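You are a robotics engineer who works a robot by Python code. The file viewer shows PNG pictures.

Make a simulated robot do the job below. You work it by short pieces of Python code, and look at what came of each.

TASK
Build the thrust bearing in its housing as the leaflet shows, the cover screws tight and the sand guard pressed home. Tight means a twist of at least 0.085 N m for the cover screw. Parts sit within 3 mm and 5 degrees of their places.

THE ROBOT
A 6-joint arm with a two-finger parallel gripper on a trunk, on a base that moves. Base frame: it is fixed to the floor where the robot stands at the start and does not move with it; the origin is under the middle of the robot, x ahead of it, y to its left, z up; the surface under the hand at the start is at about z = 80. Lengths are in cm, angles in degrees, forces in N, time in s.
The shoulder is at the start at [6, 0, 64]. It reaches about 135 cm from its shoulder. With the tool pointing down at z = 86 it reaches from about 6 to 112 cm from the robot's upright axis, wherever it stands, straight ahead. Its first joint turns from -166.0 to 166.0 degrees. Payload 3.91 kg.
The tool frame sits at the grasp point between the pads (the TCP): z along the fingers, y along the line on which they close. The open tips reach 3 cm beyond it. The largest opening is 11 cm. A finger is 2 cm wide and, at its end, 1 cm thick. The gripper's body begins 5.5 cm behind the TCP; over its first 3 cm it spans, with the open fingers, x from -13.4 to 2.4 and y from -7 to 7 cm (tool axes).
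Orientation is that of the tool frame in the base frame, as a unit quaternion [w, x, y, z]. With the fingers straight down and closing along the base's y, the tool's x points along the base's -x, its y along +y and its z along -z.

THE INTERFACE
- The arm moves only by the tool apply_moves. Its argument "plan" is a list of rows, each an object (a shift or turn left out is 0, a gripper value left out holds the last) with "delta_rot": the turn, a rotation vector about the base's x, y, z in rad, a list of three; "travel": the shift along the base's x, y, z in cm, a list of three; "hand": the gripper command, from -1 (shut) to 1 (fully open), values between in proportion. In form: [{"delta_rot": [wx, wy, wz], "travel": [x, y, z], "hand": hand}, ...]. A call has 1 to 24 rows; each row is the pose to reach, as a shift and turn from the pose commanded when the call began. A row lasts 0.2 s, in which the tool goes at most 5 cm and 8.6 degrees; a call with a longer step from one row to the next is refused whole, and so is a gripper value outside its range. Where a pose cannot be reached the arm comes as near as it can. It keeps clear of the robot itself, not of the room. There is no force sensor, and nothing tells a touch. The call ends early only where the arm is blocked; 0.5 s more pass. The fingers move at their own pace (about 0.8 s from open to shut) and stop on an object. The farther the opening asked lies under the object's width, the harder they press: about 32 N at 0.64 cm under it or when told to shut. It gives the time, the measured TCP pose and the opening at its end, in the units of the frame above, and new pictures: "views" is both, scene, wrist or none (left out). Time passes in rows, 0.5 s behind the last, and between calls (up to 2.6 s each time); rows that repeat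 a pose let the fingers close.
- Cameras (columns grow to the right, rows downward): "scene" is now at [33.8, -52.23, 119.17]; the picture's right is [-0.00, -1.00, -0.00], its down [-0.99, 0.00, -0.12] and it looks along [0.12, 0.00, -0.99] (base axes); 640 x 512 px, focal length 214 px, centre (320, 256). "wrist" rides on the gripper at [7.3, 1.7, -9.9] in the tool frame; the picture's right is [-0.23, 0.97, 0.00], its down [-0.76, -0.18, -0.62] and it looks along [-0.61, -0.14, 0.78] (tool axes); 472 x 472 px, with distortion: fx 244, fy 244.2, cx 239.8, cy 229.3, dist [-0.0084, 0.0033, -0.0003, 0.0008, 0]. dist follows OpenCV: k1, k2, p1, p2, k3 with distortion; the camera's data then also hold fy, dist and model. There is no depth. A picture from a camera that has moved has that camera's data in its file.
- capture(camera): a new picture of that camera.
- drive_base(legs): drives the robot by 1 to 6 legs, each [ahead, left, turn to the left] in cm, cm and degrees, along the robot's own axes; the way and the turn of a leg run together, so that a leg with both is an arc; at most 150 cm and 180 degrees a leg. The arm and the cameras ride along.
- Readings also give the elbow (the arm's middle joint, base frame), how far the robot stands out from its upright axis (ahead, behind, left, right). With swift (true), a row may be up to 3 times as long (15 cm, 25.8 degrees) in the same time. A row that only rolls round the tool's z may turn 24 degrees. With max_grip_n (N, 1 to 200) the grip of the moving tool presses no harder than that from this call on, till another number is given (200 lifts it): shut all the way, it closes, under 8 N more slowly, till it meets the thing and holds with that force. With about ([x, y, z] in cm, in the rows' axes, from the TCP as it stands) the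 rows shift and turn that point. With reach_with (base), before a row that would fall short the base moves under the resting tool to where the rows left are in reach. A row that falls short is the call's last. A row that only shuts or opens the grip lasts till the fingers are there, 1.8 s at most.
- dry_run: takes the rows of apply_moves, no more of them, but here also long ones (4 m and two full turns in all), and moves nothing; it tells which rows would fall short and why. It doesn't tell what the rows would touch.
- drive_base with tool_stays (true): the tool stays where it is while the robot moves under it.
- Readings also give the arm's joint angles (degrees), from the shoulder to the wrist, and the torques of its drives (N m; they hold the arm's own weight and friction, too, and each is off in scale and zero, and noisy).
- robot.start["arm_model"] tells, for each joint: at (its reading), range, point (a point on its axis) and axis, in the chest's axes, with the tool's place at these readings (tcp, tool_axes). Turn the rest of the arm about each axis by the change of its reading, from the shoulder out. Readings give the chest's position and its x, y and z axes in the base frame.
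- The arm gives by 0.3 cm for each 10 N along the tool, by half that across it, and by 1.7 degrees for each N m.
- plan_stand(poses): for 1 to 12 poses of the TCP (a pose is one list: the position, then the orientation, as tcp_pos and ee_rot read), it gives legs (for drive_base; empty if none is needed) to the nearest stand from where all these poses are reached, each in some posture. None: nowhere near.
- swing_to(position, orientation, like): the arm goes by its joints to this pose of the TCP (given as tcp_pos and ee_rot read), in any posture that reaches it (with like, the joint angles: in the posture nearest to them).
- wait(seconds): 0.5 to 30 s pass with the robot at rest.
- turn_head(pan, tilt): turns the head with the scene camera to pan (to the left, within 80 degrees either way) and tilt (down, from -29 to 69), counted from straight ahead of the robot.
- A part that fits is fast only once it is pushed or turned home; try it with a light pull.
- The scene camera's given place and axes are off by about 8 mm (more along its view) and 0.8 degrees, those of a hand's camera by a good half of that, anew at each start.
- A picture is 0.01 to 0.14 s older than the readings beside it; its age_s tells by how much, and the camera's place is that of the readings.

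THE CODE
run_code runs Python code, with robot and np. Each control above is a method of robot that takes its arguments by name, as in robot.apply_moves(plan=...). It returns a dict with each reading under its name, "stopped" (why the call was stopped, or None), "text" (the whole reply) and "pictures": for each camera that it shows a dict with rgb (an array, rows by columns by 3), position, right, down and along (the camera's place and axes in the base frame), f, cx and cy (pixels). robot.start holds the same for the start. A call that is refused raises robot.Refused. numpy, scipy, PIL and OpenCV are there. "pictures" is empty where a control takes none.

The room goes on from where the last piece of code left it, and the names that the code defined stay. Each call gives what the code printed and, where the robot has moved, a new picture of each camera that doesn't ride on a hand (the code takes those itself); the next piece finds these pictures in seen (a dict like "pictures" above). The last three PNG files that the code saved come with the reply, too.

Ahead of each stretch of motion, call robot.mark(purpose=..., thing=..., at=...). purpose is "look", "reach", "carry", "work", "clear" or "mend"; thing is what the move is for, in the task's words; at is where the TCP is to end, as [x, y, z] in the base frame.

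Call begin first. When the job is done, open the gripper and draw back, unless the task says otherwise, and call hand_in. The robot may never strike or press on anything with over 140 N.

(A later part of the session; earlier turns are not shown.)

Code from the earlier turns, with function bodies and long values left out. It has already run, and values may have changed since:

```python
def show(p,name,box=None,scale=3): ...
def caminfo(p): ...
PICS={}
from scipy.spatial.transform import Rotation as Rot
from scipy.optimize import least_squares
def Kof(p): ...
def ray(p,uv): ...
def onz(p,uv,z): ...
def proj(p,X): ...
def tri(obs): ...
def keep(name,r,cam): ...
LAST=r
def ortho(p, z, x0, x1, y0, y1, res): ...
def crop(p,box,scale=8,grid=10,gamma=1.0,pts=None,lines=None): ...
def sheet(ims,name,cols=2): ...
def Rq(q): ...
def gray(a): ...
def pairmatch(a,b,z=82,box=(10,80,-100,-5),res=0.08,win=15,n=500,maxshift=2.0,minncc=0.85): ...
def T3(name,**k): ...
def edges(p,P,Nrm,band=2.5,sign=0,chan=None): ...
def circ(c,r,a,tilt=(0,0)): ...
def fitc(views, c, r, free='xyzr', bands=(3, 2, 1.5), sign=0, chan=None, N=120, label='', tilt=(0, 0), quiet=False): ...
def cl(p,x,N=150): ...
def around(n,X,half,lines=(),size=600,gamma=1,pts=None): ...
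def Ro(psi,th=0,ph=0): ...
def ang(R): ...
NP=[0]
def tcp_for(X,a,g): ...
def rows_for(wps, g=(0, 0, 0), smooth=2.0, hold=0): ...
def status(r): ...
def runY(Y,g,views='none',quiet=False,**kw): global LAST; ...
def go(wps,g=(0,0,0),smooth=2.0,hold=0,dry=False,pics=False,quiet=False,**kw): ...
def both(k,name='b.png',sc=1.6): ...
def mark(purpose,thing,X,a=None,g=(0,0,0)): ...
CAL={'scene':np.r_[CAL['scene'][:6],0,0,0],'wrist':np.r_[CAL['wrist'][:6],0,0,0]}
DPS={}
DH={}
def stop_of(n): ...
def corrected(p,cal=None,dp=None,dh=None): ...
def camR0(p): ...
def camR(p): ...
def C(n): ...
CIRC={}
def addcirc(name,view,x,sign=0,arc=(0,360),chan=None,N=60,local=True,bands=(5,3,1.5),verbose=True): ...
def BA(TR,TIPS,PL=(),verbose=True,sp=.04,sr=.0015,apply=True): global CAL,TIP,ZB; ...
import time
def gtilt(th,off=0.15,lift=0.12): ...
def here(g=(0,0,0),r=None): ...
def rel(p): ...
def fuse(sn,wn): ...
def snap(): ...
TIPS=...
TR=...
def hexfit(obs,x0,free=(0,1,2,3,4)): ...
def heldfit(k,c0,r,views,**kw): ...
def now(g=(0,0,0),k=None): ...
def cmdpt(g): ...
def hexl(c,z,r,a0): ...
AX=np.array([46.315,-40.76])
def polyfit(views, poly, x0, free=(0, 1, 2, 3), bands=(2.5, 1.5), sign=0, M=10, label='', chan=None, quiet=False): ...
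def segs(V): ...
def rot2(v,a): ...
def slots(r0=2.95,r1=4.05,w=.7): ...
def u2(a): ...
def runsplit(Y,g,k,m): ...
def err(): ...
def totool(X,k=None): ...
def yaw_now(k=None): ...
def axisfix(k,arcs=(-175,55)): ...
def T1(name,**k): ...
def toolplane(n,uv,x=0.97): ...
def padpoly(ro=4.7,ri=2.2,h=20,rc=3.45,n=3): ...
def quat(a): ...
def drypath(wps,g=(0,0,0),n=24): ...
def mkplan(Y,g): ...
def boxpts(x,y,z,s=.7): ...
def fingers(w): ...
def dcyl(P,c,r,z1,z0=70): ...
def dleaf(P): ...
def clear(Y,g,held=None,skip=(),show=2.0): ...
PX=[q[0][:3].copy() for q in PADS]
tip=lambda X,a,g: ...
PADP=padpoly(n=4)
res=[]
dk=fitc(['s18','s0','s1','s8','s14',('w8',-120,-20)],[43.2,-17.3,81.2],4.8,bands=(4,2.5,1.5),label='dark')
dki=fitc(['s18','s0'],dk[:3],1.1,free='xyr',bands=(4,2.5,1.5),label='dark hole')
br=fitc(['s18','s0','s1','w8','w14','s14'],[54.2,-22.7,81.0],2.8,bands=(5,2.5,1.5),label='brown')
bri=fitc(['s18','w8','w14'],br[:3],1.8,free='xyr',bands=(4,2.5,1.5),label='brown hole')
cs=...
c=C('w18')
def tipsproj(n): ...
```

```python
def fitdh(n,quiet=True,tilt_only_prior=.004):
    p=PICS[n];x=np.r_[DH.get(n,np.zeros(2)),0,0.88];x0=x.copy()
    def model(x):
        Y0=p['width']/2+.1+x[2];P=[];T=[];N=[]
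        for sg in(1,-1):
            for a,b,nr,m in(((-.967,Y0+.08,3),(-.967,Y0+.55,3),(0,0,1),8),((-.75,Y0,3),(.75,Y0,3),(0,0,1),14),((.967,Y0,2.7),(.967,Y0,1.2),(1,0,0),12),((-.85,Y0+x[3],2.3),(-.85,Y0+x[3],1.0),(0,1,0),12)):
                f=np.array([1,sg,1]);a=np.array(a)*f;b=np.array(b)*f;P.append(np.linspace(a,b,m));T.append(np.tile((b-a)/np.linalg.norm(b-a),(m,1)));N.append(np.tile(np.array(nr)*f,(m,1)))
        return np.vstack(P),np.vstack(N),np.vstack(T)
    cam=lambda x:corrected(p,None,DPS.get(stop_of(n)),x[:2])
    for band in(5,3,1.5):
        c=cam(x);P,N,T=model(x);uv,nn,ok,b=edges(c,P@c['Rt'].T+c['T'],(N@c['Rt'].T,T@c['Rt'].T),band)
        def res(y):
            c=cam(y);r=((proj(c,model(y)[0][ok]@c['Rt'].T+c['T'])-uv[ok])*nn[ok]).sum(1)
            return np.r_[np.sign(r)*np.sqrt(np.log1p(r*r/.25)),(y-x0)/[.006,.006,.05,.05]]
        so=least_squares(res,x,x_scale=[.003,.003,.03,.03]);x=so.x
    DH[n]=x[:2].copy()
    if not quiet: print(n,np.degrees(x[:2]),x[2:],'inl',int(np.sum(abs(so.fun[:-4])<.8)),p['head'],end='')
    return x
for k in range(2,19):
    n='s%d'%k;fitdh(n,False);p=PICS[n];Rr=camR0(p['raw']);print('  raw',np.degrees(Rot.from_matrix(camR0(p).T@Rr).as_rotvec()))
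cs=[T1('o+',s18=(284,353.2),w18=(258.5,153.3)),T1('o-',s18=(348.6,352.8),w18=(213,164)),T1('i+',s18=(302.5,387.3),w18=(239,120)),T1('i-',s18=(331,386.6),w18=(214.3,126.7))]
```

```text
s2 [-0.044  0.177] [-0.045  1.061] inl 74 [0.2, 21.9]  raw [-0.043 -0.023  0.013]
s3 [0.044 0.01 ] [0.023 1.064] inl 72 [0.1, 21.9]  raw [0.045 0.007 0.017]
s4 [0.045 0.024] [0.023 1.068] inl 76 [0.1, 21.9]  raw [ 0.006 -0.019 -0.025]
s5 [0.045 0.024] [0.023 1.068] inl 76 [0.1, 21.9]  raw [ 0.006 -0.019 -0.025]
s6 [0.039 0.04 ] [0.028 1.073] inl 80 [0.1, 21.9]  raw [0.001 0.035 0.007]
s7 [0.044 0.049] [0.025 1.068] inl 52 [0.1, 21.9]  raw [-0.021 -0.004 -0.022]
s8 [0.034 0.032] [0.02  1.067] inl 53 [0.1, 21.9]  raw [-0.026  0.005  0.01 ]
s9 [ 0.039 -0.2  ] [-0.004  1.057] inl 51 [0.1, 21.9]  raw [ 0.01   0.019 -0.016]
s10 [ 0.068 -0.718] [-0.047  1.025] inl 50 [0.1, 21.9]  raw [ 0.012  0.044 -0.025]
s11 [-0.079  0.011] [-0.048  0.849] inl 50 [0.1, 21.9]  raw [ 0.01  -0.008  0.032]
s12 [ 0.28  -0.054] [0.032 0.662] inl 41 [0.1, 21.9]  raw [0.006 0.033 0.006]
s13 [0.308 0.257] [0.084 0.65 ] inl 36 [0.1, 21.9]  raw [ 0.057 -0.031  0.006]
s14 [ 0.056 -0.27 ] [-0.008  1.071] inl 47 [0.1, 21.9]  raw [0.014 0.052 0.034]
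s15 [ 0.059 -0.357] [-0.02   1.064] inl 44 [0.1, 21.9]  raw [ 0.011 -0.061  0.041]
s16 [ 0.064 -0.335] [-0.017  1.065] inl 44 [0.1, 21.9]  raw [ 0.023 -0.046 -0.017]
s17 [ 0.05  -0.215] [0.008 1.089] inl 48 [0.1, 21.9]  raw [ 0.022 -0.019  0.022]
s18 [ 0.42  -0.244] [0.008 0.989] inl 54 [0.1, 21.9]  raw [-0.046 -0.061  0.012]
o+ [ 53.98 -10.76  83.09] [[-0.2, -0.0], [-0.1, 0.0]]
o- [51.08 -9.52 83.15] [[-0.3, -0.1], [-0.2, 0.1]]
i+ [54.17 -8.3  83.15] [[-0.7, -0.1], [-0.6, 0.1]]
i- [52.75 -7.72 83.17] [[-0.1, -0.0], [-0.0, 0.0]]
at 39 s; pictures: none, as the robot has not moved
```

```python
def fitdh(n,quiet=True):
    p=PICS[n];x0=np.r_[DH.get(n,np.zeros(2)),0.01]
    def model(x):
        Y0=p['width']/2+.1+x[2];P=[];T=[];N=[];th=1.065
        for sg in(1,-1):
            for a,b,nr,m in(((-.967,Y0+.08,3),(-.967,Y0+.55,3),(0,0,1),10),((-.75,Y0,3),(.75,Y0,3),(0,0,1),12),((.967,Y0,2.7),(.967,Y0,1.2),(1,0,0),12),((-.85,Y0+th,2.3),(-.85,Y0+th,1.0),(0,1,0),12)):
                f=np.array([1,sg,1]);a=np.array(a)*f;b=np.array(b)*f;P.append(np.linspace(a,b,m));T.append(np.tile((b-a)/np.linalg.norm(b-a),(m,1)));N.append(np.tile(np.array(nr)*f,(m,1)))
        return np.vstack(P),np.vstack(N),np.vstack(T)
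    cam=lambda x:corrected(p,None,DPS.get(stop_of(n)),x[:2])
    best=None
    for st in(x0,np.r_[np.radians([.04,.03]),.01],x0+[.005,0,0],x0-[.005,0,0]):
        x=st.copy()
        for band in(3,1.5):
            c=cam(x);P,N,T=model(x);uv,nn,ok,b=edges(c,P@c['Rt'].T+c['T'],(N@c['Rt'].T,T@c['Rt'].T),band)
            def res(y):
                c=cam(y);r=((proj(c,model(y)[0][ok]@c['Rt'].T+c['T'])-uv[ok])*nn[ok]).sum(1)
                return np.r_[np.sign(r)*np.sqrt(np.log1p(r*r/.25)),(y-x0)/[.005,.003,.04]]
            so=least_squares(res,x,x_scale=[.003,.003,.03]);x=so.x
        sc=np.sum(np.exp(-so.fun[:-3]**2))
        if best is None or sc>best[0]: best=(sc,x)
    DH[n]=best[1][:2].copy()
    if not quiet: print(n,'head',np.degrees(best[1][:2]),best[1][2].round(3),'score %.0f'%best[0])
for k in(9,10,11,12,13,14,15,16,17,18): DH['s%d'%k]=np.radians([.04,.03]);fitdh('s%d'%k,False)
def snap():
    NP[0]+=1;k=NP[0]+2
    keep('s%d'%k,robot.capture(camera='scene'),'scene');keep('w%d'%k,robot.capture(camera='wrist'),'wrist');fuse('s%d'%k,'w%d'%k)
    DH['s%d'%k]=DH['s%d'%(k-1)].copy();fitdh('s%d'%k,False);return k
cs=[T1('o+',s18=(284,353.2),w18=(258.5,153.3)),T1('o-',s18=(348.6,352.8),w18=(213,164)),T1('i+',s18=(302.5,387.3),w18=(239,120)),T1('i-',s18=(331,386.6),w18=(214.3,126.7))]
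PADP=padpoly(4.6,2.25,20,3.45,4)
def padfit(k,X,yaw,free=(0,1,2,3),views='sw',bands=(4,2.5,1.5),label='pad',quiet=False):
    return polyfit(['%s%d'%(v,k) for v in views],PADP,[*X,yaw,1],free=free,sign=-1,chan=(0,0,1),M=6,bands=bands,label=label,quiet=quiet)
res=[]
for i in(0,1,2):
    x,PP=padfit(18,PX[i]+[.15,.3,-.35],-113.7,free=(0,1,2,3,4));res.append(PP)
sheet([crop(PICS['s18'],(270,310,490,460),4,lines=[proj(C('s18'),q) for q in res]),crop(PICS['w18'],(100,20,320,200),4,lines=[proj(C('w18'),q) for q in res])],'f.png')
```

```text
s9 head [0.033 0.035] 0.021 score 52
s10 head [ 0.028 -0.108] 0.004 score 38
s11 head [ 0.33  -0.115] 0.048 score 45
s12 head [ 0.338 -0.091] 0.047 score 36
s13 head [ 0.341 -0.295] 0.014 score 31
s14 head [ 0.06  -0.346] -0.02 score 43
s15 head [ 0.05  -0.206] 0.006 score 37
s16 head [ 0.061 -0.32 ] -0.015 score 44
s17 head [0.038 0.023] 0.055 score 43
s18 head [ 0.482 -0.137] -0.01 score 55
o+ [ 53.96 -10.77  83.05] [[-0.3, -0.0], [-0.2, 0.0]]
o- [51.06 -9.53 83.11] [[-0.5, -0.1], [-0.3, 0.1]]
i+ [54.15 -8.31 83.11] [[-0.8, -0.1], [-0.7, 0.1]]
i- [52.73 -7.72 83.13] [[-0.2, -0.0], [-0.2, 0.0]]
pad [  52.867   -9.309   83.114 -113.848    1.037] n 84 inl 0.87
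pad [  47.299   -6.884   83.152 -113.789    1.037] n 84 inl 0.79
pad [  55.266   -3.798   83.143 -113.837    1.021] n 77 inl 0.87
at 39 s; pictures: f.png
```

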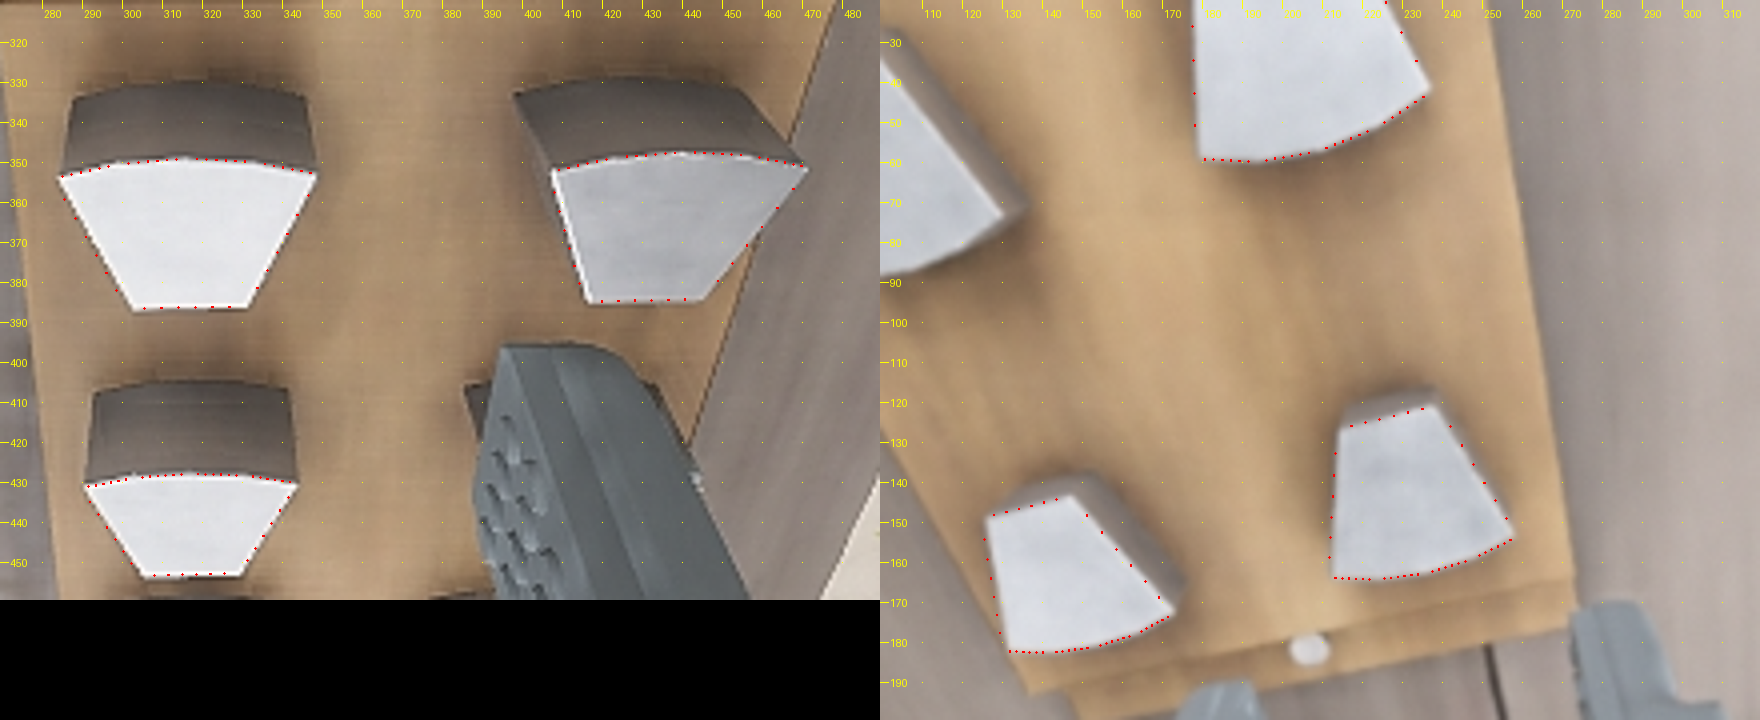

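```python
Xo=.98;arc=[rot2([4.7,0],a) for a in np.linspace(-19.5,19.5,5)]
PADP=segs([[v[0]-3.45,v[1]] for v in arc]+[[Xo-2.33,.765],[Xo-2.33,-.765]])
for i in(0,1,2): x,PP=padfit(18,PX[i]+[.1,.36,-.37],-113.7);
x,PP=padfit(18,PX[0]+[.1,.36,-.37],-113.7);P0=x[:3].copy();P0[2]=83.13
PX=[P0+i*6*u2(66.3)+j*6*u2(156.3) for i in range(3) for j in range(2)]
gP=np.array([1.42,0,2.0]);e=err();print(e)
go([dict(p=P0-e+[0,0,1.5],v=2),dict(p=P0-e,v=1.2)],gP,smooth=1.5);k=snap()
x,PP=padfit(k,P0,-113.7,views='w',free=(0,1,3));t=totool(x[:3]);print('in tool',t)
if np.linalg.norm(t-gP)<.25:
    go([dict(w=2.3,n=3)],gP,smooth=.01,hold=1);k=snap()
both(k)
```

```text
pad [  52.88    -9.255   83.115 -114.029    1.   ] n 84 inl 0.89
pad [  47.356   -6.848   83.156 -113.262    1.   ] n 84 inl 0.83
pad [  55.294   -3.726   83.14  -113.94     1.   ] n 77 inl 0.86
pad [  52.88    -9.255   83.115 -114.029    1.   ] n 84 inl 0.89
[-0.144  0.143  0.071]
t 40.7 tcp [52.26, -10.61, 85.16] ang [-113.83   -0.19   -0.13] w 4.42 | err [-0.19  0.09  0.1 ] [-0.13  0.19 -0.13] stop None
   j [12.9, -8.9, 0.0, 122.6, -0.1, 66.3, 100.9] tq [0.86, -17.2, 0.41, -16.03, 0.01, -0.14, -0.29]
s19 head [ 0.471 -0.09 ] -0.007 score 53
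pad [  52.901   -9.285   83.13  -113.358    1.   ] n 42 inl 0.93
in tool [ 1.434 -0.031  1.979]
t 42.8 tcp [52.24, -10.65, 85.15] ang [-113.92   -0.22    0.13] w 3.08 | err [-0.21  0.05  0.09] [-0.25 -0.03 -0.22] stop None
   j [12.9, -8.9, 0.0, 122.7, -0.2, 66.1, 101.0] tq [1.51, -17.02, -0.05, -16.62, -0.04, -0.02, -0.21]
s20 head [ 0.494 -0.103] -0.008 score 52
at 43 s; pictures: scene, b.png
```

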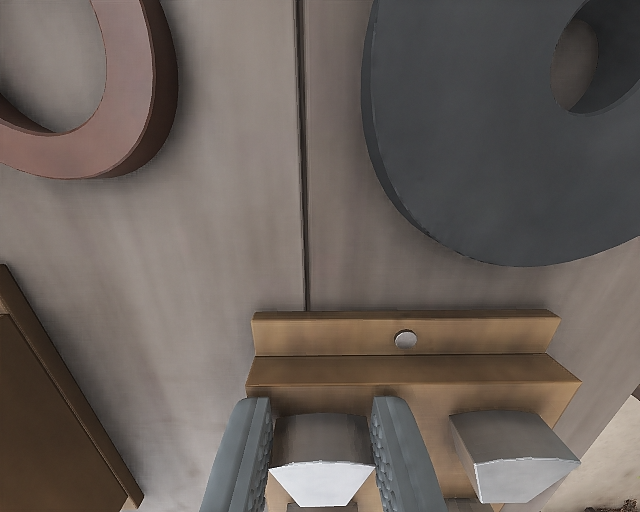

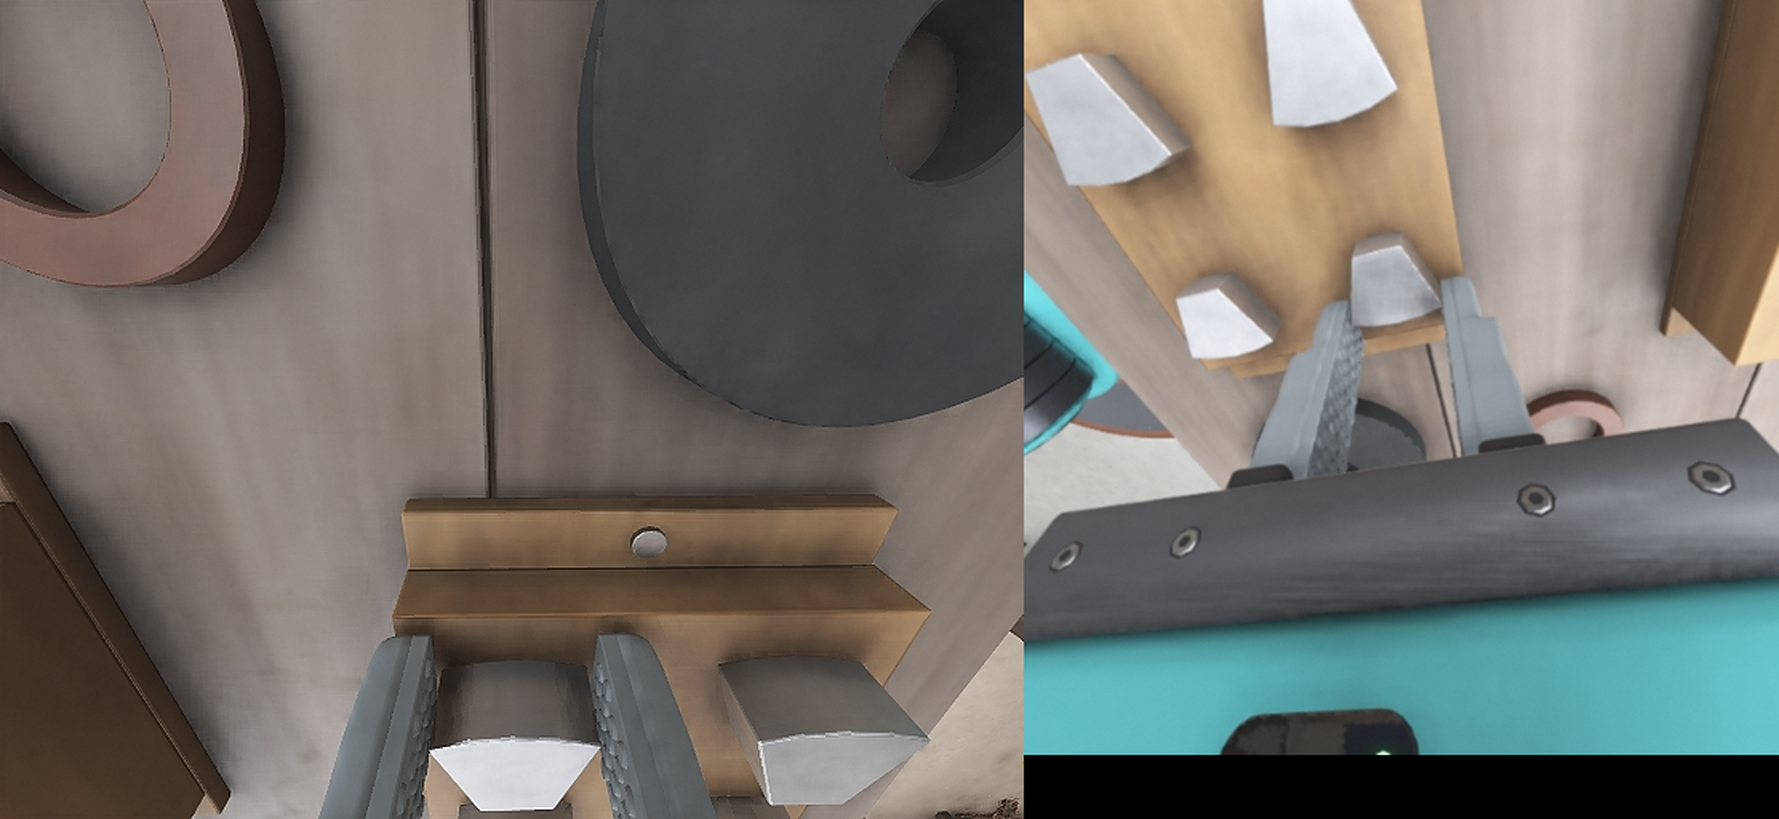

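```python
x,PP=padfit(20,P0,-113.7,free=(0,1,2,3));gP=totool(x[:3]);dyaw=x[3]-yaw_now()[0];print(gP,dyaw)
ZC=86.1;ZP=ZC+1.22
def slotX(az,z=ZP): return np.r_[AX+3.45*u2(az)[:2],z]
def polar(az,r,z): return np.r_[AX+r*u2(az)[:2],z]
PADPTS=lambda g:boxpts((g[0]-1.25,g[0]+1.35),(-1.6,1.6),(g[2],g[2]+2.4),.4)
az=-113.7
W=[dict(d=[0,0,2.2],v=1.2),dict(p=[50,-15,89.5]),dict(p=polar(150,9.5,91.3)),dict(p=polar(205,7.5,91.3),v=3.5),dict(p=polar(az,3.7,90.8),a=(az-dyaw,0),v=3),dict(p=slotX(az,ZP+1.9),v=1.5)]
Y,g=rows_for(W,gP,2.0);clear(Y,g,PADPTS(gP))
```

```text
pad [  52.891   -9.266   83.162 -112.938    1.   ] n 84 inl 0.81
[ 1.512 -0.017  1.94 ] 0.893339265529491
17 rows; near: {('head', 'shaft'): (1.54, 7), ('held', 'shaft'): (1.12, 16), ('held', 'bench'): (1.02, 17), ('held', 'stack'): (0.72, 16)}
at 43 s; pictures: none, as the robot has not moved
```

```python
mark('carry','pad 1',slotX(az),(az,0),gP)
runY(Y,g);k=snap();both(k)
print(now(gP),yaw_now())
```

```text
t 47.0 tcp [44.24, -45.19, 91.12] ang [-114.65   -0.06    0.1 ] w 3.08 | err [-0.07  0.11 -0.04] [-0.1  -0.06 -0.06] stop None
   j [49.9, 0.7, 0.0, 106.5, 0.1, 72.7, 64.8] tq [0.9, -31.42, 0.24, -16.62, 0.02, -0.11, -0.21]
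s21 head [ 0.487 -0.156] -0.009 score 54
[ 44.845 -43.879  89.202] [-114.705    0.047    0.081]
at 47 s; pictures: scene, b.png
```

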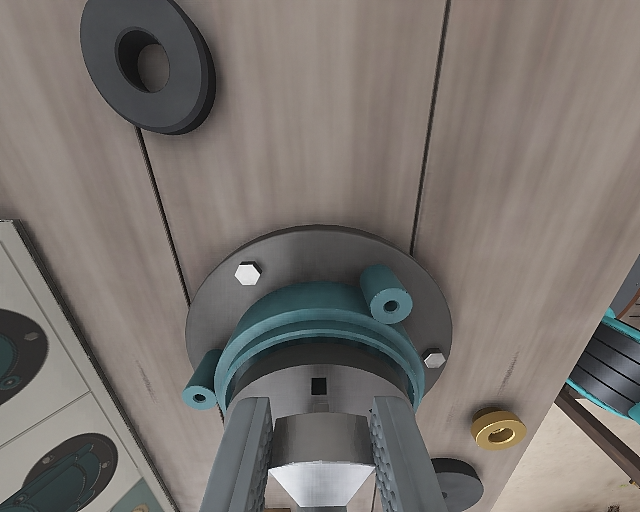

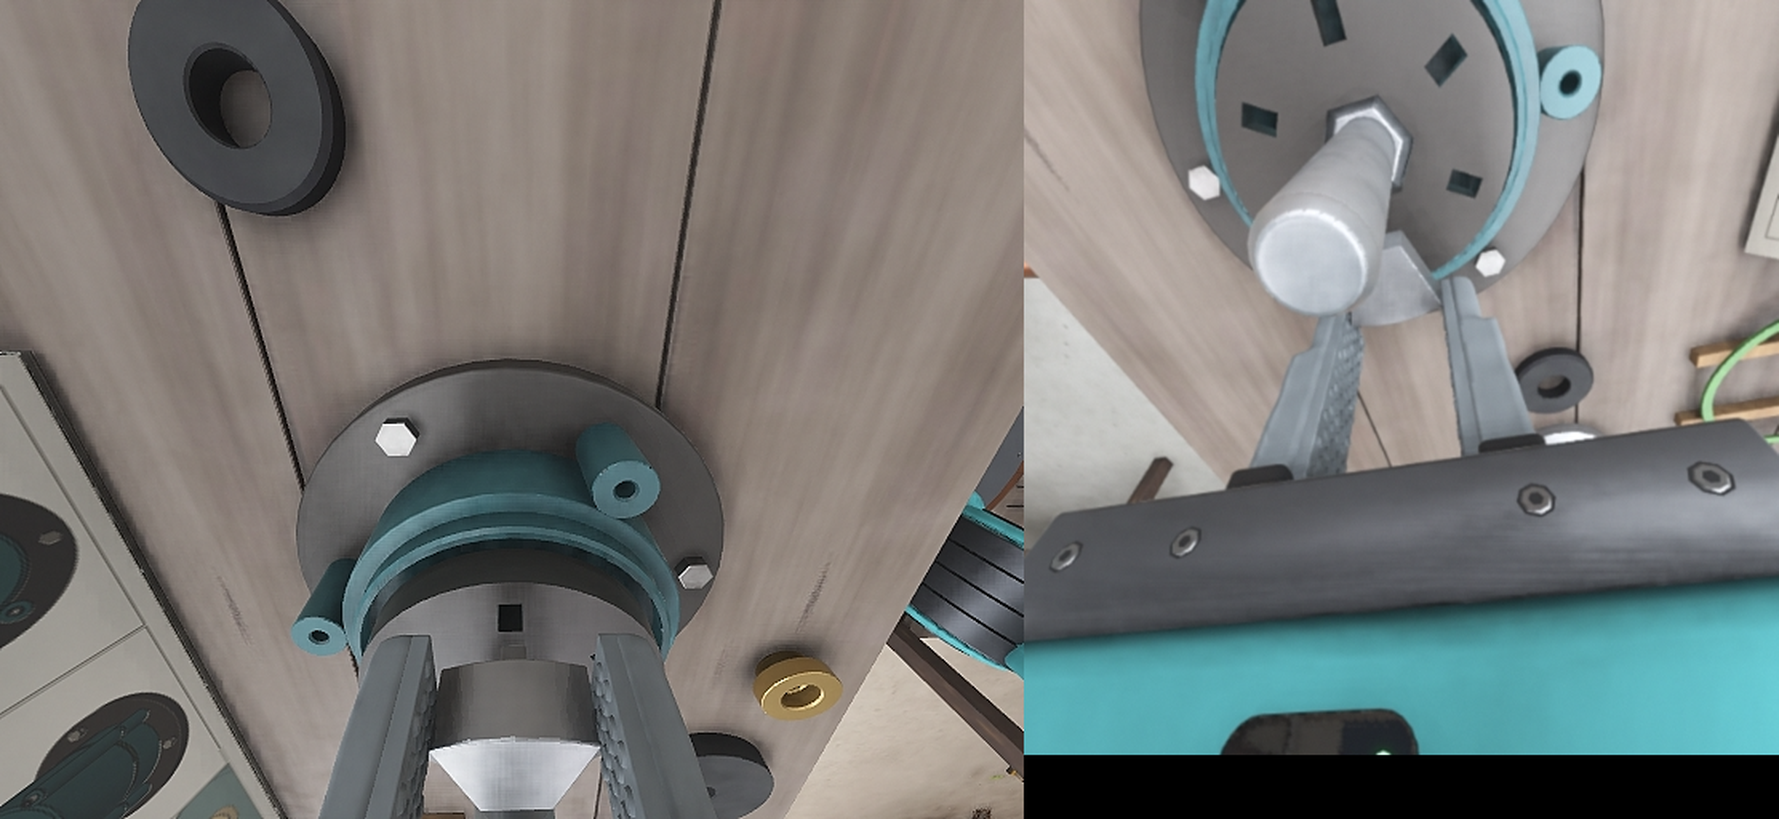

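```python
SL=slots(2.9,4.0,.69)
sx,SP=polyfit(['w21'],SL,[*AX,ZC,36.3,1],free=(0,1,3),sign=1,M=4,bands=(4,2,1.5),label='slots w')
one=lambda az:segs([rot2(v,az) for v in((2.9,-.345),(4.0,-.345),(4.0,.345),(2.9,.345))])
s1,SP1=polyfit(['s21'],one(-113.7),[*AX,ZC,0,1],free=(0,1),sign=1,M=6,bands=(4,2,1.5),label='slot s')
x,PP=padfit(21,now(gP),-113.7,free=(0,1,3),views='s');print(totool(x[:3]))
c=C('s21')
def padbox(X,yaw,l=.5,w=.3,z0=1.22,z1=2.1):
    R=Rot.from_euler('z',yaw,degrees=True).as_matrix();V=np.array([[l,-w,-z0],[l,-w,-z1],[l,w,-z1],[l,w,-z0]])@R.T+X
    return np.vstack([np.linspace(V[i],V[i+1],12) for i in range(3)])
sheet([crop(PICS['s21'],(290,365,350,425),14,gamma=.7),crop(PICS['s21'],(290,365,350,425),14,gamma=.7,lines=[proj(c,SP1),proj(c,padbox(x[:3],x[3])),proj(c,PP-[0,0,1.22])]),crop(PICS['w21'],(110,0,320,210),4,lines=[proj(C('w21'),SP),proj(C('w21'),PP)]),crop(PICS['s21'],(260,390,385,512),6.8,lines=[proj(c,PP),proj(c,PP-[0,0,1.22])])],'f.png')
```

```text
slots w [ 46.32  -40.749  86.1    36.496   1.   ] n 66 inl 0.85
slot s [ 46.228 -40.908  86.1     0.      1.   ] n 24 inl 0.88
pad [  44.865  -43.854   89.202 -114.878    1.   ] n 42 inl 0.55
[ 1.543 -0.009  1.94 ]
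at 47 s; pictures: f.png
```

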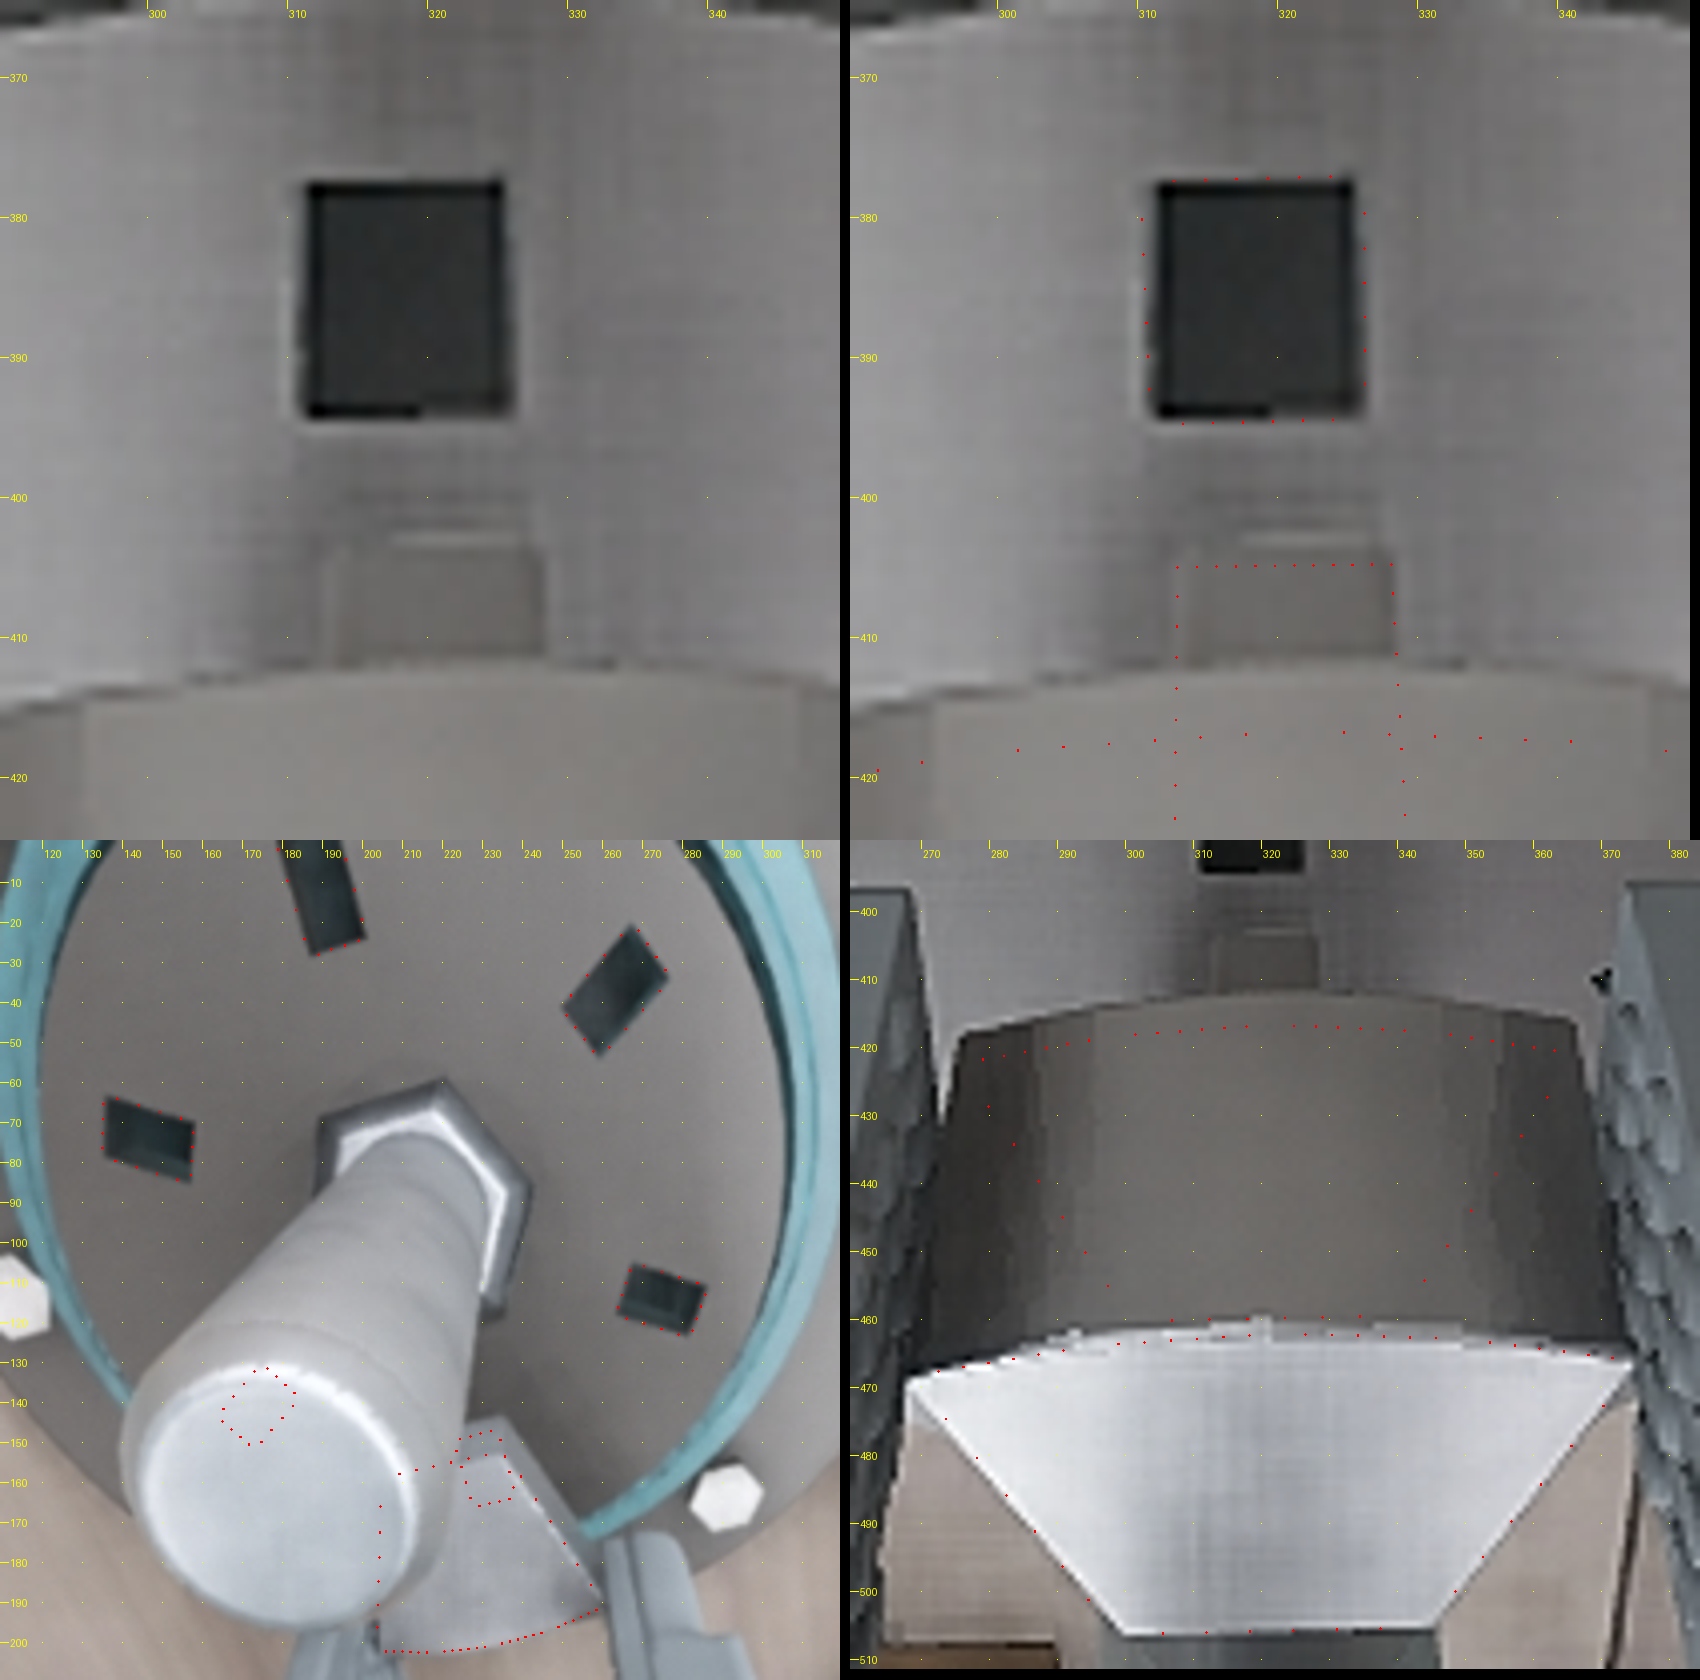

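```python
def visible(n,X,m=8):
    c=C(n);uv=proj(c,X)[0];h,w=c['rgb'].shape[:2]
    return (np.array(X)-c['position'])@c['along']>2 and m<uv[0]<w-m and m<uv[1]<h-m
b0,_=polyfit(['s8','s9','s14','s15'],segs([rot2([.68,0],60*i) for i in range(6)]),[47.3,-48.7,81.6,6,1],free=(0,1,2,3,4),sign=-1,bands=(6,4,2,1.2),M=5,label='bolt')
ims=[]
def bolts():
    return [np.r_[AX+np.array(rot2(b0[:2]-AX,120*i)),b0[2]] for i in range(3)]
BP=segs([rot2([.68,0],60*i) for i in range(6)])
LUG=[CIRC['lugh%d'%i]['x'][:3] for i in range(3)]
for n in('s8','s9','s15','s21','w9','w21'):
    L=[np.r_[l,1.02] for l in LUG]+[polyfit([n],BP,[*b,b0[3],b0[4]],free=(0,),bands=(1,),quiet=True)[1] if visible(n,b) else np.array([b]) for b in bolts()]
    ims.append(crop(PICS[n],(0,0,640,512) if n[0]=='s' else (60,0,400,300),1.0 if n[0]=='s' else 1.7,grid=0,lines=[cl(C(n),l) if l.ndim==1 else proj(C(n),l) for l in L]))
sheet(ims,'f.png',3)
```

```text
bolt [ 47.225 -48.753  81.597  -4.524   1.138] n 75 inl 0.41
at 47 s; pictures: f.png
```

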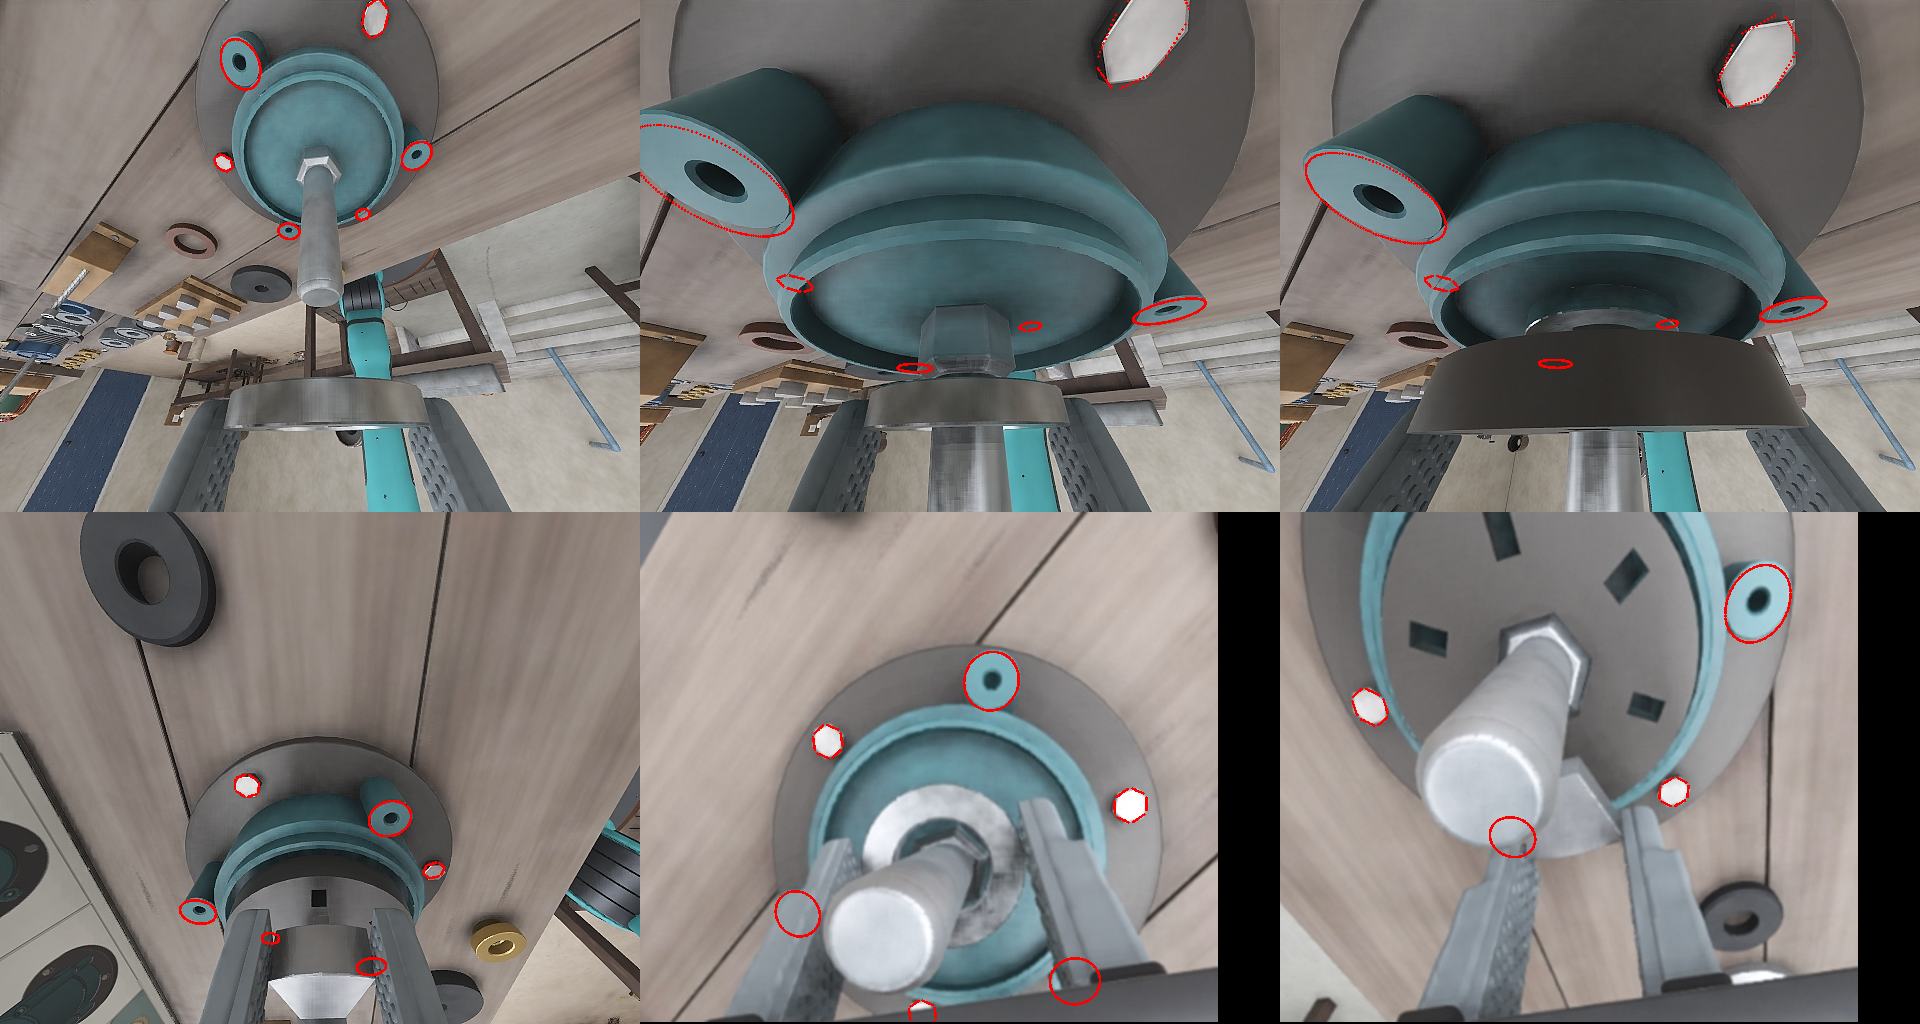

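```python
def bestcirc(n,x,sign=0,arc=(0,360),R=.25,chan=None):
    # coarse search over xy for the strongest closed edge, then refine
    c=C(n);a=np.radians(np.linspace(*arc,48,endpoint=False));best=(-1,None);px=np.linalg.norm(np.array(x[:3])-c['position'])/c['f'];st=max(px*1.2,.03)
    for dx in np.arange(-R,R+1e-6,st):
        for dy in np.arange(-R,R+1e-6,st):
            P,Nn=circ(np.array(x[:3])+[dx,dy,0],x[3],a);uv,nn,ok,b=edges(c,P,Nn,1.0,sign,chan);sc=np.sum(np.minimum(b,12)*ok*(abs(((uv-proj(c,P))*nn).sum(1))<.9))
            if sc>best[0]: best=(sc,np.array(x[:4],float)+[dx,dy,0,0])
    return best[1]
LV=[['s0','s1','w0','s8','s9','s14','s15','s16','s17','s21','w15'],['s0','s1','s2','w0','s8','s9','s14','s15','s21'],['s0','s1','s2','s8','w8','w9','w10','s14','w15','w16','w17','w21']]
for i in range(3):
    for n in LV[i]:
        x=bestcirc(n,[*LUG[i][:2],84.0,1.0],sign=-1,chan=(0,.5,.5),R=.2)
        xx=addcirc('lug%d'%i,n,x,sign=-1,chan=(0,.5,.5),N=40,bands=(2,1.2),verbose=False);print(i,n,xx.round(2),len(CIRC['lug%d'%i]['obs'][n][0]),end=' | ')
    print()
BV=[['s0','s1','s2','w0','s8','s14','s15','s16','s17','s21','w21'],['s1','s8','w8','w9','w10','s14'],['s0','s1','s2','w8','w9','w10','w15','w16','s21','w21']]
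BT=[]
for i,b in enumerate(bolts()):
    t=[]
    for n in BV[i]:
        x,_=polyfit([n],BP,[*b,36.3 if 0 else 6.3,1.08],free=(0,1,3,4),sign=-1,bands=(9,6,3,2,1.2) if n in('s15','s16','s17') else (3,2,1.2),M=5,quiet=True);t.append((n,proj(C(n),x[:3])[0]));print(i,n,x.round(2),end=' | ')
    BT.append(t);print()
```

```text
0 s0 [ 52.88 -43.62  84.     1.01] 38 | 0 s1 [ 52.87 -43.63  84.     1.01] 37 | 0 w0 [ 53.   -43.64  84.     1.03] 34 | 0 s8 [ 52.9  -43.72  84.     1.01] 37 | 0 s9 [ 52.9  -43.72  84.     1.  ] 32 | 0 s14 [ 52.82 -43.53  84.     1.02] 35 | 0 s15 [ 52.91 -43.61  84.     1.01] 40 | 0 s16 [ 52.88 -43.58  84.     1.02] 24 | 0 s17 [ 52.97 -43.65  84.     1.02] 25 | 0 s21 [ 52.77 -43.69  84.     1.  ] 26 | 0 w15 [ 52.88 -43.57  84.     1.  ] 31 | 
1 s0 [ 40.56 -45.04  84.     1.03] 37 | 1 s1 [ 40.54 -45.03  84.     1.02] 40 | 1 s2 [ 40.59 -45.03  84.     1.02] 40 | 1 w0 [ 40.53 -45.05  84.     1.03] 39 | 1 s8 [ 40.64 -45.11  84.     1.02] 40 | 1 s9 [ 40.62 -45.12  84.     0.98] 26 | 1 s14 [ 40.45 -44.91  84.     1.04] 36 | 1 s15 [ 40.45 -45.    84.     1.03] 20 | 1 s21 [ 40.5  -45.02  84.     1.04] 37 | 
2 s0 [ 45.5  -33.69  84.     1.01] 37 | 2 s1 [ 45.49 -33.69  84.     1.02] 36 | 2 s2 [ 45.56 -33.67  84.     1.02] 37 | 2 s8 [ 45.55 -33.76  84.     1.01] 34 | 2 w8 [ 45.49 -33.65  84.     1.02] 38 | 2 w9 [ 45.5  -33.61  84.     1.03] 37 | 2 w10 [ 45.54 -33.55  84.     1.03] 34 | 2 s14 [ 45.42 -33.42  84.     1.03] 34 | 2 w15 [ 45.49 -33.6   84.     1.02] 38 | 2 w16 [ 45.49 -33.59  84.     1.02] 35 | 2 w17 [ 45.5  -33.62  84.     1.03] 33 | 2 w21 [ 45.31 -33.89  84.     1.  ] 0 | 
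0 s0 [ 47.25 -48.73  81.6   -6.     1.1 ] | 0 s1 [ 47.24 -48.75  81.6   21.33   1.1 ] | 0 s2 [ 47.32 -48.72  81.6  -11.85   1.15] | 0 w0 [ 47.32 -48.75  81.6   -1.81   1.11] | 0 s8 [ 47.27 -48.8   81.6    9.42   1.12] | 0 s14 [ 47.14 -48.67  81.6   -4.24   1.11] | 0 s15 [ 47.2  -48.76  81.6    3.9    1.11] | 0 s16 [ 47.11 -48.67  81.6   11.18   1.12] | 0 s17 [ 47.2  -48.79  81.6   11.71   1.12] | 0 s21 [ 47.18 -48.68  81.6   34.77   1.11] | 0 w21 [ 47.21 -48.73  81.6  -20.07   1.12] | 
1 s1 [ 52.81 -35.99  81.6   26.66   1.11] | 1 s8 [ 52.78 -36.06  81.6  -22.47   1.1 ] | 1 w8 [ 52.75 -36.    81.6    3.18   1.12] | 1 w9 [ 52.78 -35.97  81.6   20.97   1.16] | 1 w10 [ 52.82 -35.91  81.6   -9.29   1.17] | 1 s14 [ 52.72 -35.76  81.6  -21.96   1.15] | 
2 s0 [ 39.01 -37.55  81.6    3.21   1.12] | 2 s1 [ 38.98 -37.56  81.6   30.57   1.13] | 2 s2 [ 39.06 -37.55  81.6   30.23   1.16] | 2 w8 [ 38.96 -37.58  81.6    6.26   1.15] | 2 w9 [ 38.92 -37.54  81.6  -20.03   1.16] | 2 w10 [ 38.96 -37.47  81.6   -7.85   1.17] | 2 w15 [ 38.92 -37.54  81.6  -18.84   1.14] | 2 w16 [ 38.91 -37.5   81.6   30.96   1.2 ] | 2 s21 [ 38.88 -37.32  81.6  -19.68   1.17] | 2 w21 [ 38.92 -37.53  81.6  -17.87   1.18] |
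at 47 s; pictures: none, as the robot has not moved
```

```python
CIRC['lug2']['obs'].pop('w21');x=bestcirc('w21',[*LUG[0][:2],84.0,1.0],sign=-1,chan=(0,.5,.5),R=.2);print(addcirc('lug0','w21',x,sign=-1,chan=(0,.5,.5),N=40,bands=(2,1.2)))
for i in range(3): CIRC.pop('lugh%d'%i,None)
BT=[]
for i,b in enumerate(bolts()):
    t=[]
    for n in BV[i]:
        if (i,n)==(2,'s21'): continue
        x,_=polyfit([n],BP,[*b,37,1.12],free=(0,1,4),sign=-1,bands=(9,6,3,2,1.2) if n in('s15','s16','s17') else (3,2,1.2),M=6,quiet=True);t.append((n,proj(C(n),x[:3])[0]))
    BT.append(t)
for n,arc in(('s8',(-170,50)),('s9',(-175,55)),('s14',(-170,50)),('s15',(-150,30)),('w9',(20,220)),('w10',(20,220))):
    addcirc('rim',n,[*AX,84.8,5.24],sign=1,arc=arc,bands=(4,2.5,1.5),N=50)
PT=[]
for i,vs in((0,['s0','s1','s18','w18','w19']),(1,['s0','s1','s18','w18','s19','w19','s20','w20']),(2,['s0','s1','s18','w19','w20'])):
    t=[[],[],[]]
    for n in vs:
        x,_=polyfit([n],PADP,[*PX[i],-113.7,1],free=(0,1,3,4),sign=-1,chan=(0,0,1),M=6,bands=(4,2.5,1.5),quiet=True);print(i,n,x)
        for j,v in enumerate(([1,0],[-.6,.8],[-.6,-.8])): t[j].append((n,proj(C(n),x[:3]+x[4]*np.r_[rot2(v,x[3]),0])[0]))
    PT+=t
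def syntips(n):
    x=None;c=C(n);U=tipsproj(n);return [(n,sx,sy,U[2*a+b]) for a,sx in enumerate((-1,1)) for b,sy in enumerate((1,-1))]
TIPS2=[t for t in TIPS if t[0] not in('s2','w0')]+[t for n in('s4','s8','s9','s18','s19','s20','s21') for t in syntips(n)]+[t for t in TIPS if t[0] in('s2','w0')]
TIPS2+=[('w18',1,-1,(191.8,189.6)),('w18',-1,-1,(202.6,216.3)),('w18',1,1,(272,172.5))]
OLD=(dict(CAL),dict(DPS),dict(DH))
t0=time.time();X=BA(TR[::2]+BT+PT,TIPS2,sp=.035,sr=.0012);print(time.time()-t0)
print(X[-12:])
```

```text
lug0 w21 [ 52.9   -43.574  84.      1.009] 40
[ 52.9   -43.574  84.      1.009]
rim s8 [ 46.373 -40.887  84.8     5.179] 50
rim s9 [ 46.385 -40.887  84.8     5.183] 45
rim s14 [ 46.243 -40.656  84.8     5.233] 50
rim s15 [ 46.274 -40.694  84.8     5.296] 49
rim w9 [ 46.306 -40.743  84.8     5.22 ] 43
rim w10 [ 46.341 -40.684  84.8     5.217] 46
0 s0 [  52.974   -9.206   83.13  -114.302    1.02 ]
0 s1 [  52.975   -9.244   83.13  -113.948    1.042]
0 s18 [  52.855   -9.262   83.13  -114.763    1.001]
0 w18 [  52.906   -9.256   83.13  -113.147    1.002]
0 w19 [  52.908   -9.283   83.13  -113.169    1.007]
1 s0 [  47.453   -6.831   83.13  -113.912    1.009]
1 s1 [  47.443   -6.84    83.13  -114.361    1.033]
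1 s18 [  47.315   -6.781   83.13  -113.795    1.019]
1 w18 [  47.347   -6.859   83.13  -113.377    0.995]
1 s19 [  47.314   -6.71    83.13  -113.651    1.039]
1 w19 [  47.349   -6.873   83.13  -113.622    0.997]
1 s20 [  47.275   -6.66    83.13  -113.507    1.043]
1 w20 [  47.301   -6.882   83.13  -113.567    0.999]
2 s0 [  55.385   -3.682   83.13  -114.213    1.017]
2 s1 [  55.378   -3.722   83.13  -113.253    1.038]
2 s18 [  55.284   -3.698   83.13  -115.158    1.009]
2 w19 [  55.327   -3.73    83.13  -113.508    1.011]
2 w20 [  55.282   -3.737   83.13  -113.664    1.011]
scene [-0.21  -0.944  1.016] [-0.112  0.785  0.18 ] [-0.001 -0.583 -0.692] sd [0.014 0.021 0.038] [0.072 0.041 0.04 ]
wrist [ 0.25  -0.198  0.576] [ 0.144  0.116 -0.213] [ 0.001 -0.17   0.147] sd [0.013 0.033 0.041] [0.082 0.055 0.039]
tip [3.052 0.961 0.082] [0.041 0.004 0.004] bench 80.000 +-5.000 median 0.0834327261321306 tips 2.2772924431555452
 stop 0 [0.016 0.021 0.022] [-0.055 -0.002  0.002] [array([-0.072,  0.162]), array([-0.049,  0.144]), array([-0.114,  0.161])]
 stop 3 [ 0.005 -0.001 -0.007] [ 0.01  -0.028 -0.042] [array([-0.04 , -0.023])]
 stop 4 [-0.046  0.011  0.006] [ 0.016 -0.008  0.007] [array([-0.033,  0.01 ])]
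 stop 6 [ 0.046 -0.011 -0.006] [-0.002 -0.012 -0.001] [array([-0.053,  0.031])]
 stop 8 [-0.005  0.015  0.054] [-0.056  0.05   0.051] [array([-0.007,  0.002])]
 stop 9 [-0.009  0.006 -0.022] [-0.016 -0.008 -0.008] [array([-0.045,  0.011])]
 stop 10 [-0.031 -0.053 -0.001] [-0.018  0.004  0.035] []
 stop 14 [0.012 0.008 0.012] [-0.017 -0.007  0.027] [array([0.031, 0.08 ])]
 stop 15 [-0.003 -0.018 -0.033] [ 0.012  0.002 -0.053] [array([-0.02 , -0.046])]
 stop 16 [ 0.01  -0.02  -0.005] [-0.009  0.002  0.008] [array([-0.021, -0.   ])]
 stop 17 [-0.012  0.031 -0.075] [ 0.032  0.033 -0.009] [array([-0.017, -0.009])]
 stop 18 [ 0.01  -0.006  0.024] [-0.005 -0.033  0.011] [array([ 0.362, -0.145])]
 stop 19 [-0.004  0.014  0.023] [0.014 0.006 0.002] [array([ 0.37 , -0.104])]
 stop 20 [0.031 0.022 0.009] [ 0.01  -0.004 -0.003] [array([ 0.397, -0.108])]
 stop 21 [-0.019 -0.018 -0.002] [-0.008 -0.051  0.055] [array([ 0.361, -0.16 ])]
  ring [ 16.044 -78.766  80.657   2.787] sd [0.033 0.035 0.049] {'s0': 0.24, 's2': 0.28, 'w0': 0.19, 's3': 0.37, 'w3': 0.22}
  ringi [ 16.053 -78.78   80.598   1.687] sd [0.033 0.035 0.049] {'s0': 0.32, 's2': 0.32, 'w0': 0.24, 's3': 0.26, 'w3': 0.26}
  shaft [ 46.323 -40.712  94.944   0.833] sd [0.021 0.023 0.055] {'s0': 0.13, 's1': 0.22, 'w0': 0.33, 'w8': 0.21}
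  hub [ 42.495 -67.738  80.942   4.592] sd [0.049 0.055 0.12 ] {'s0': 0.16, 's2': 0.16, 'w0': 0.14}
  ring2 [ 22.721 -78.492  80.671   2.787] sd [0.028 0.031 0.049] {'w4': 0.27, 'w6': 0.22, 's4': 0.4}
  brass [ 35.775 -26.301  81.378   2.144] sd [0.021 0.039 0.068] {'s0': 0.21, 's1': 0.23, 's2': 0.22, 'w8': 0.25, 'w0': 0.84}
  lug0 [ 52.864 -43.601  83.897   1.006] sd [0.016 0.018 0.04 ] {'s0': 0.2, 's1': 0.24, 'w0': 0.39, 's8': 0.34, 's9': 0.25, 's14': 0.45, 's15': 0.29, 's16': 0.2, 's17': 0.25, 's21': 0.42, 'w15': 0.33, 'w21': 0.34}
  lug1 [ 40.518 -45.011  83.909   1.011] sd [0.016 0.017 0.04 ] {'s0': 0.18, 's1': 0.22, 's2': 0.21, 'w0': 0.25, 's8': 0.37, 's9': 0.54, 's14': 0.41, 's15': 0.32, 's21': 0.57}
  lug2 [ 45.474 -33.6    83.901   1.021] sd [0.015 0.021 0.047] {'s0': 0.36, 's1': 0.25, 's2': 0.36, 's8': 0.33, 'w8': 0.21, 'w9': 0.24, 'w10': 0.33, 's14': 0.31, 'w15': 0.26, 'w16': 0.27, 'w17': 0.31}
  rim [ 46.284 -40.739  84.704   5.235] sd [0.015 0.018 0.04 ] {'s8': 0.31, 's9': 0.23, 's14': 0.32, 's15': 0.31, 'w9': 0.27, 'w10': 0.28}
21.303361892700195
[[ 47.195 -48.705  81.595]
 [ 52.735 -35.963  81.583]
 [ 38.946 -37.539  81.601]
 [ 52.489 -10.178  83.111]
 [ 53.882  -9.028  83.122]
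 [ 52.399  -8.386  83.141]
 [ 46.968  -7.775  83.125]
 [ 48.362  -6.639  83.148]
 [ 46.885  -5.998  83.147]
 [ 54.885  -4.662  83.123]
 [ 56.281  -3.518  83.137]
 [ 54.797  -2.871  83.145]]
at 47 s; pictures: none, as the robot has not moved
```

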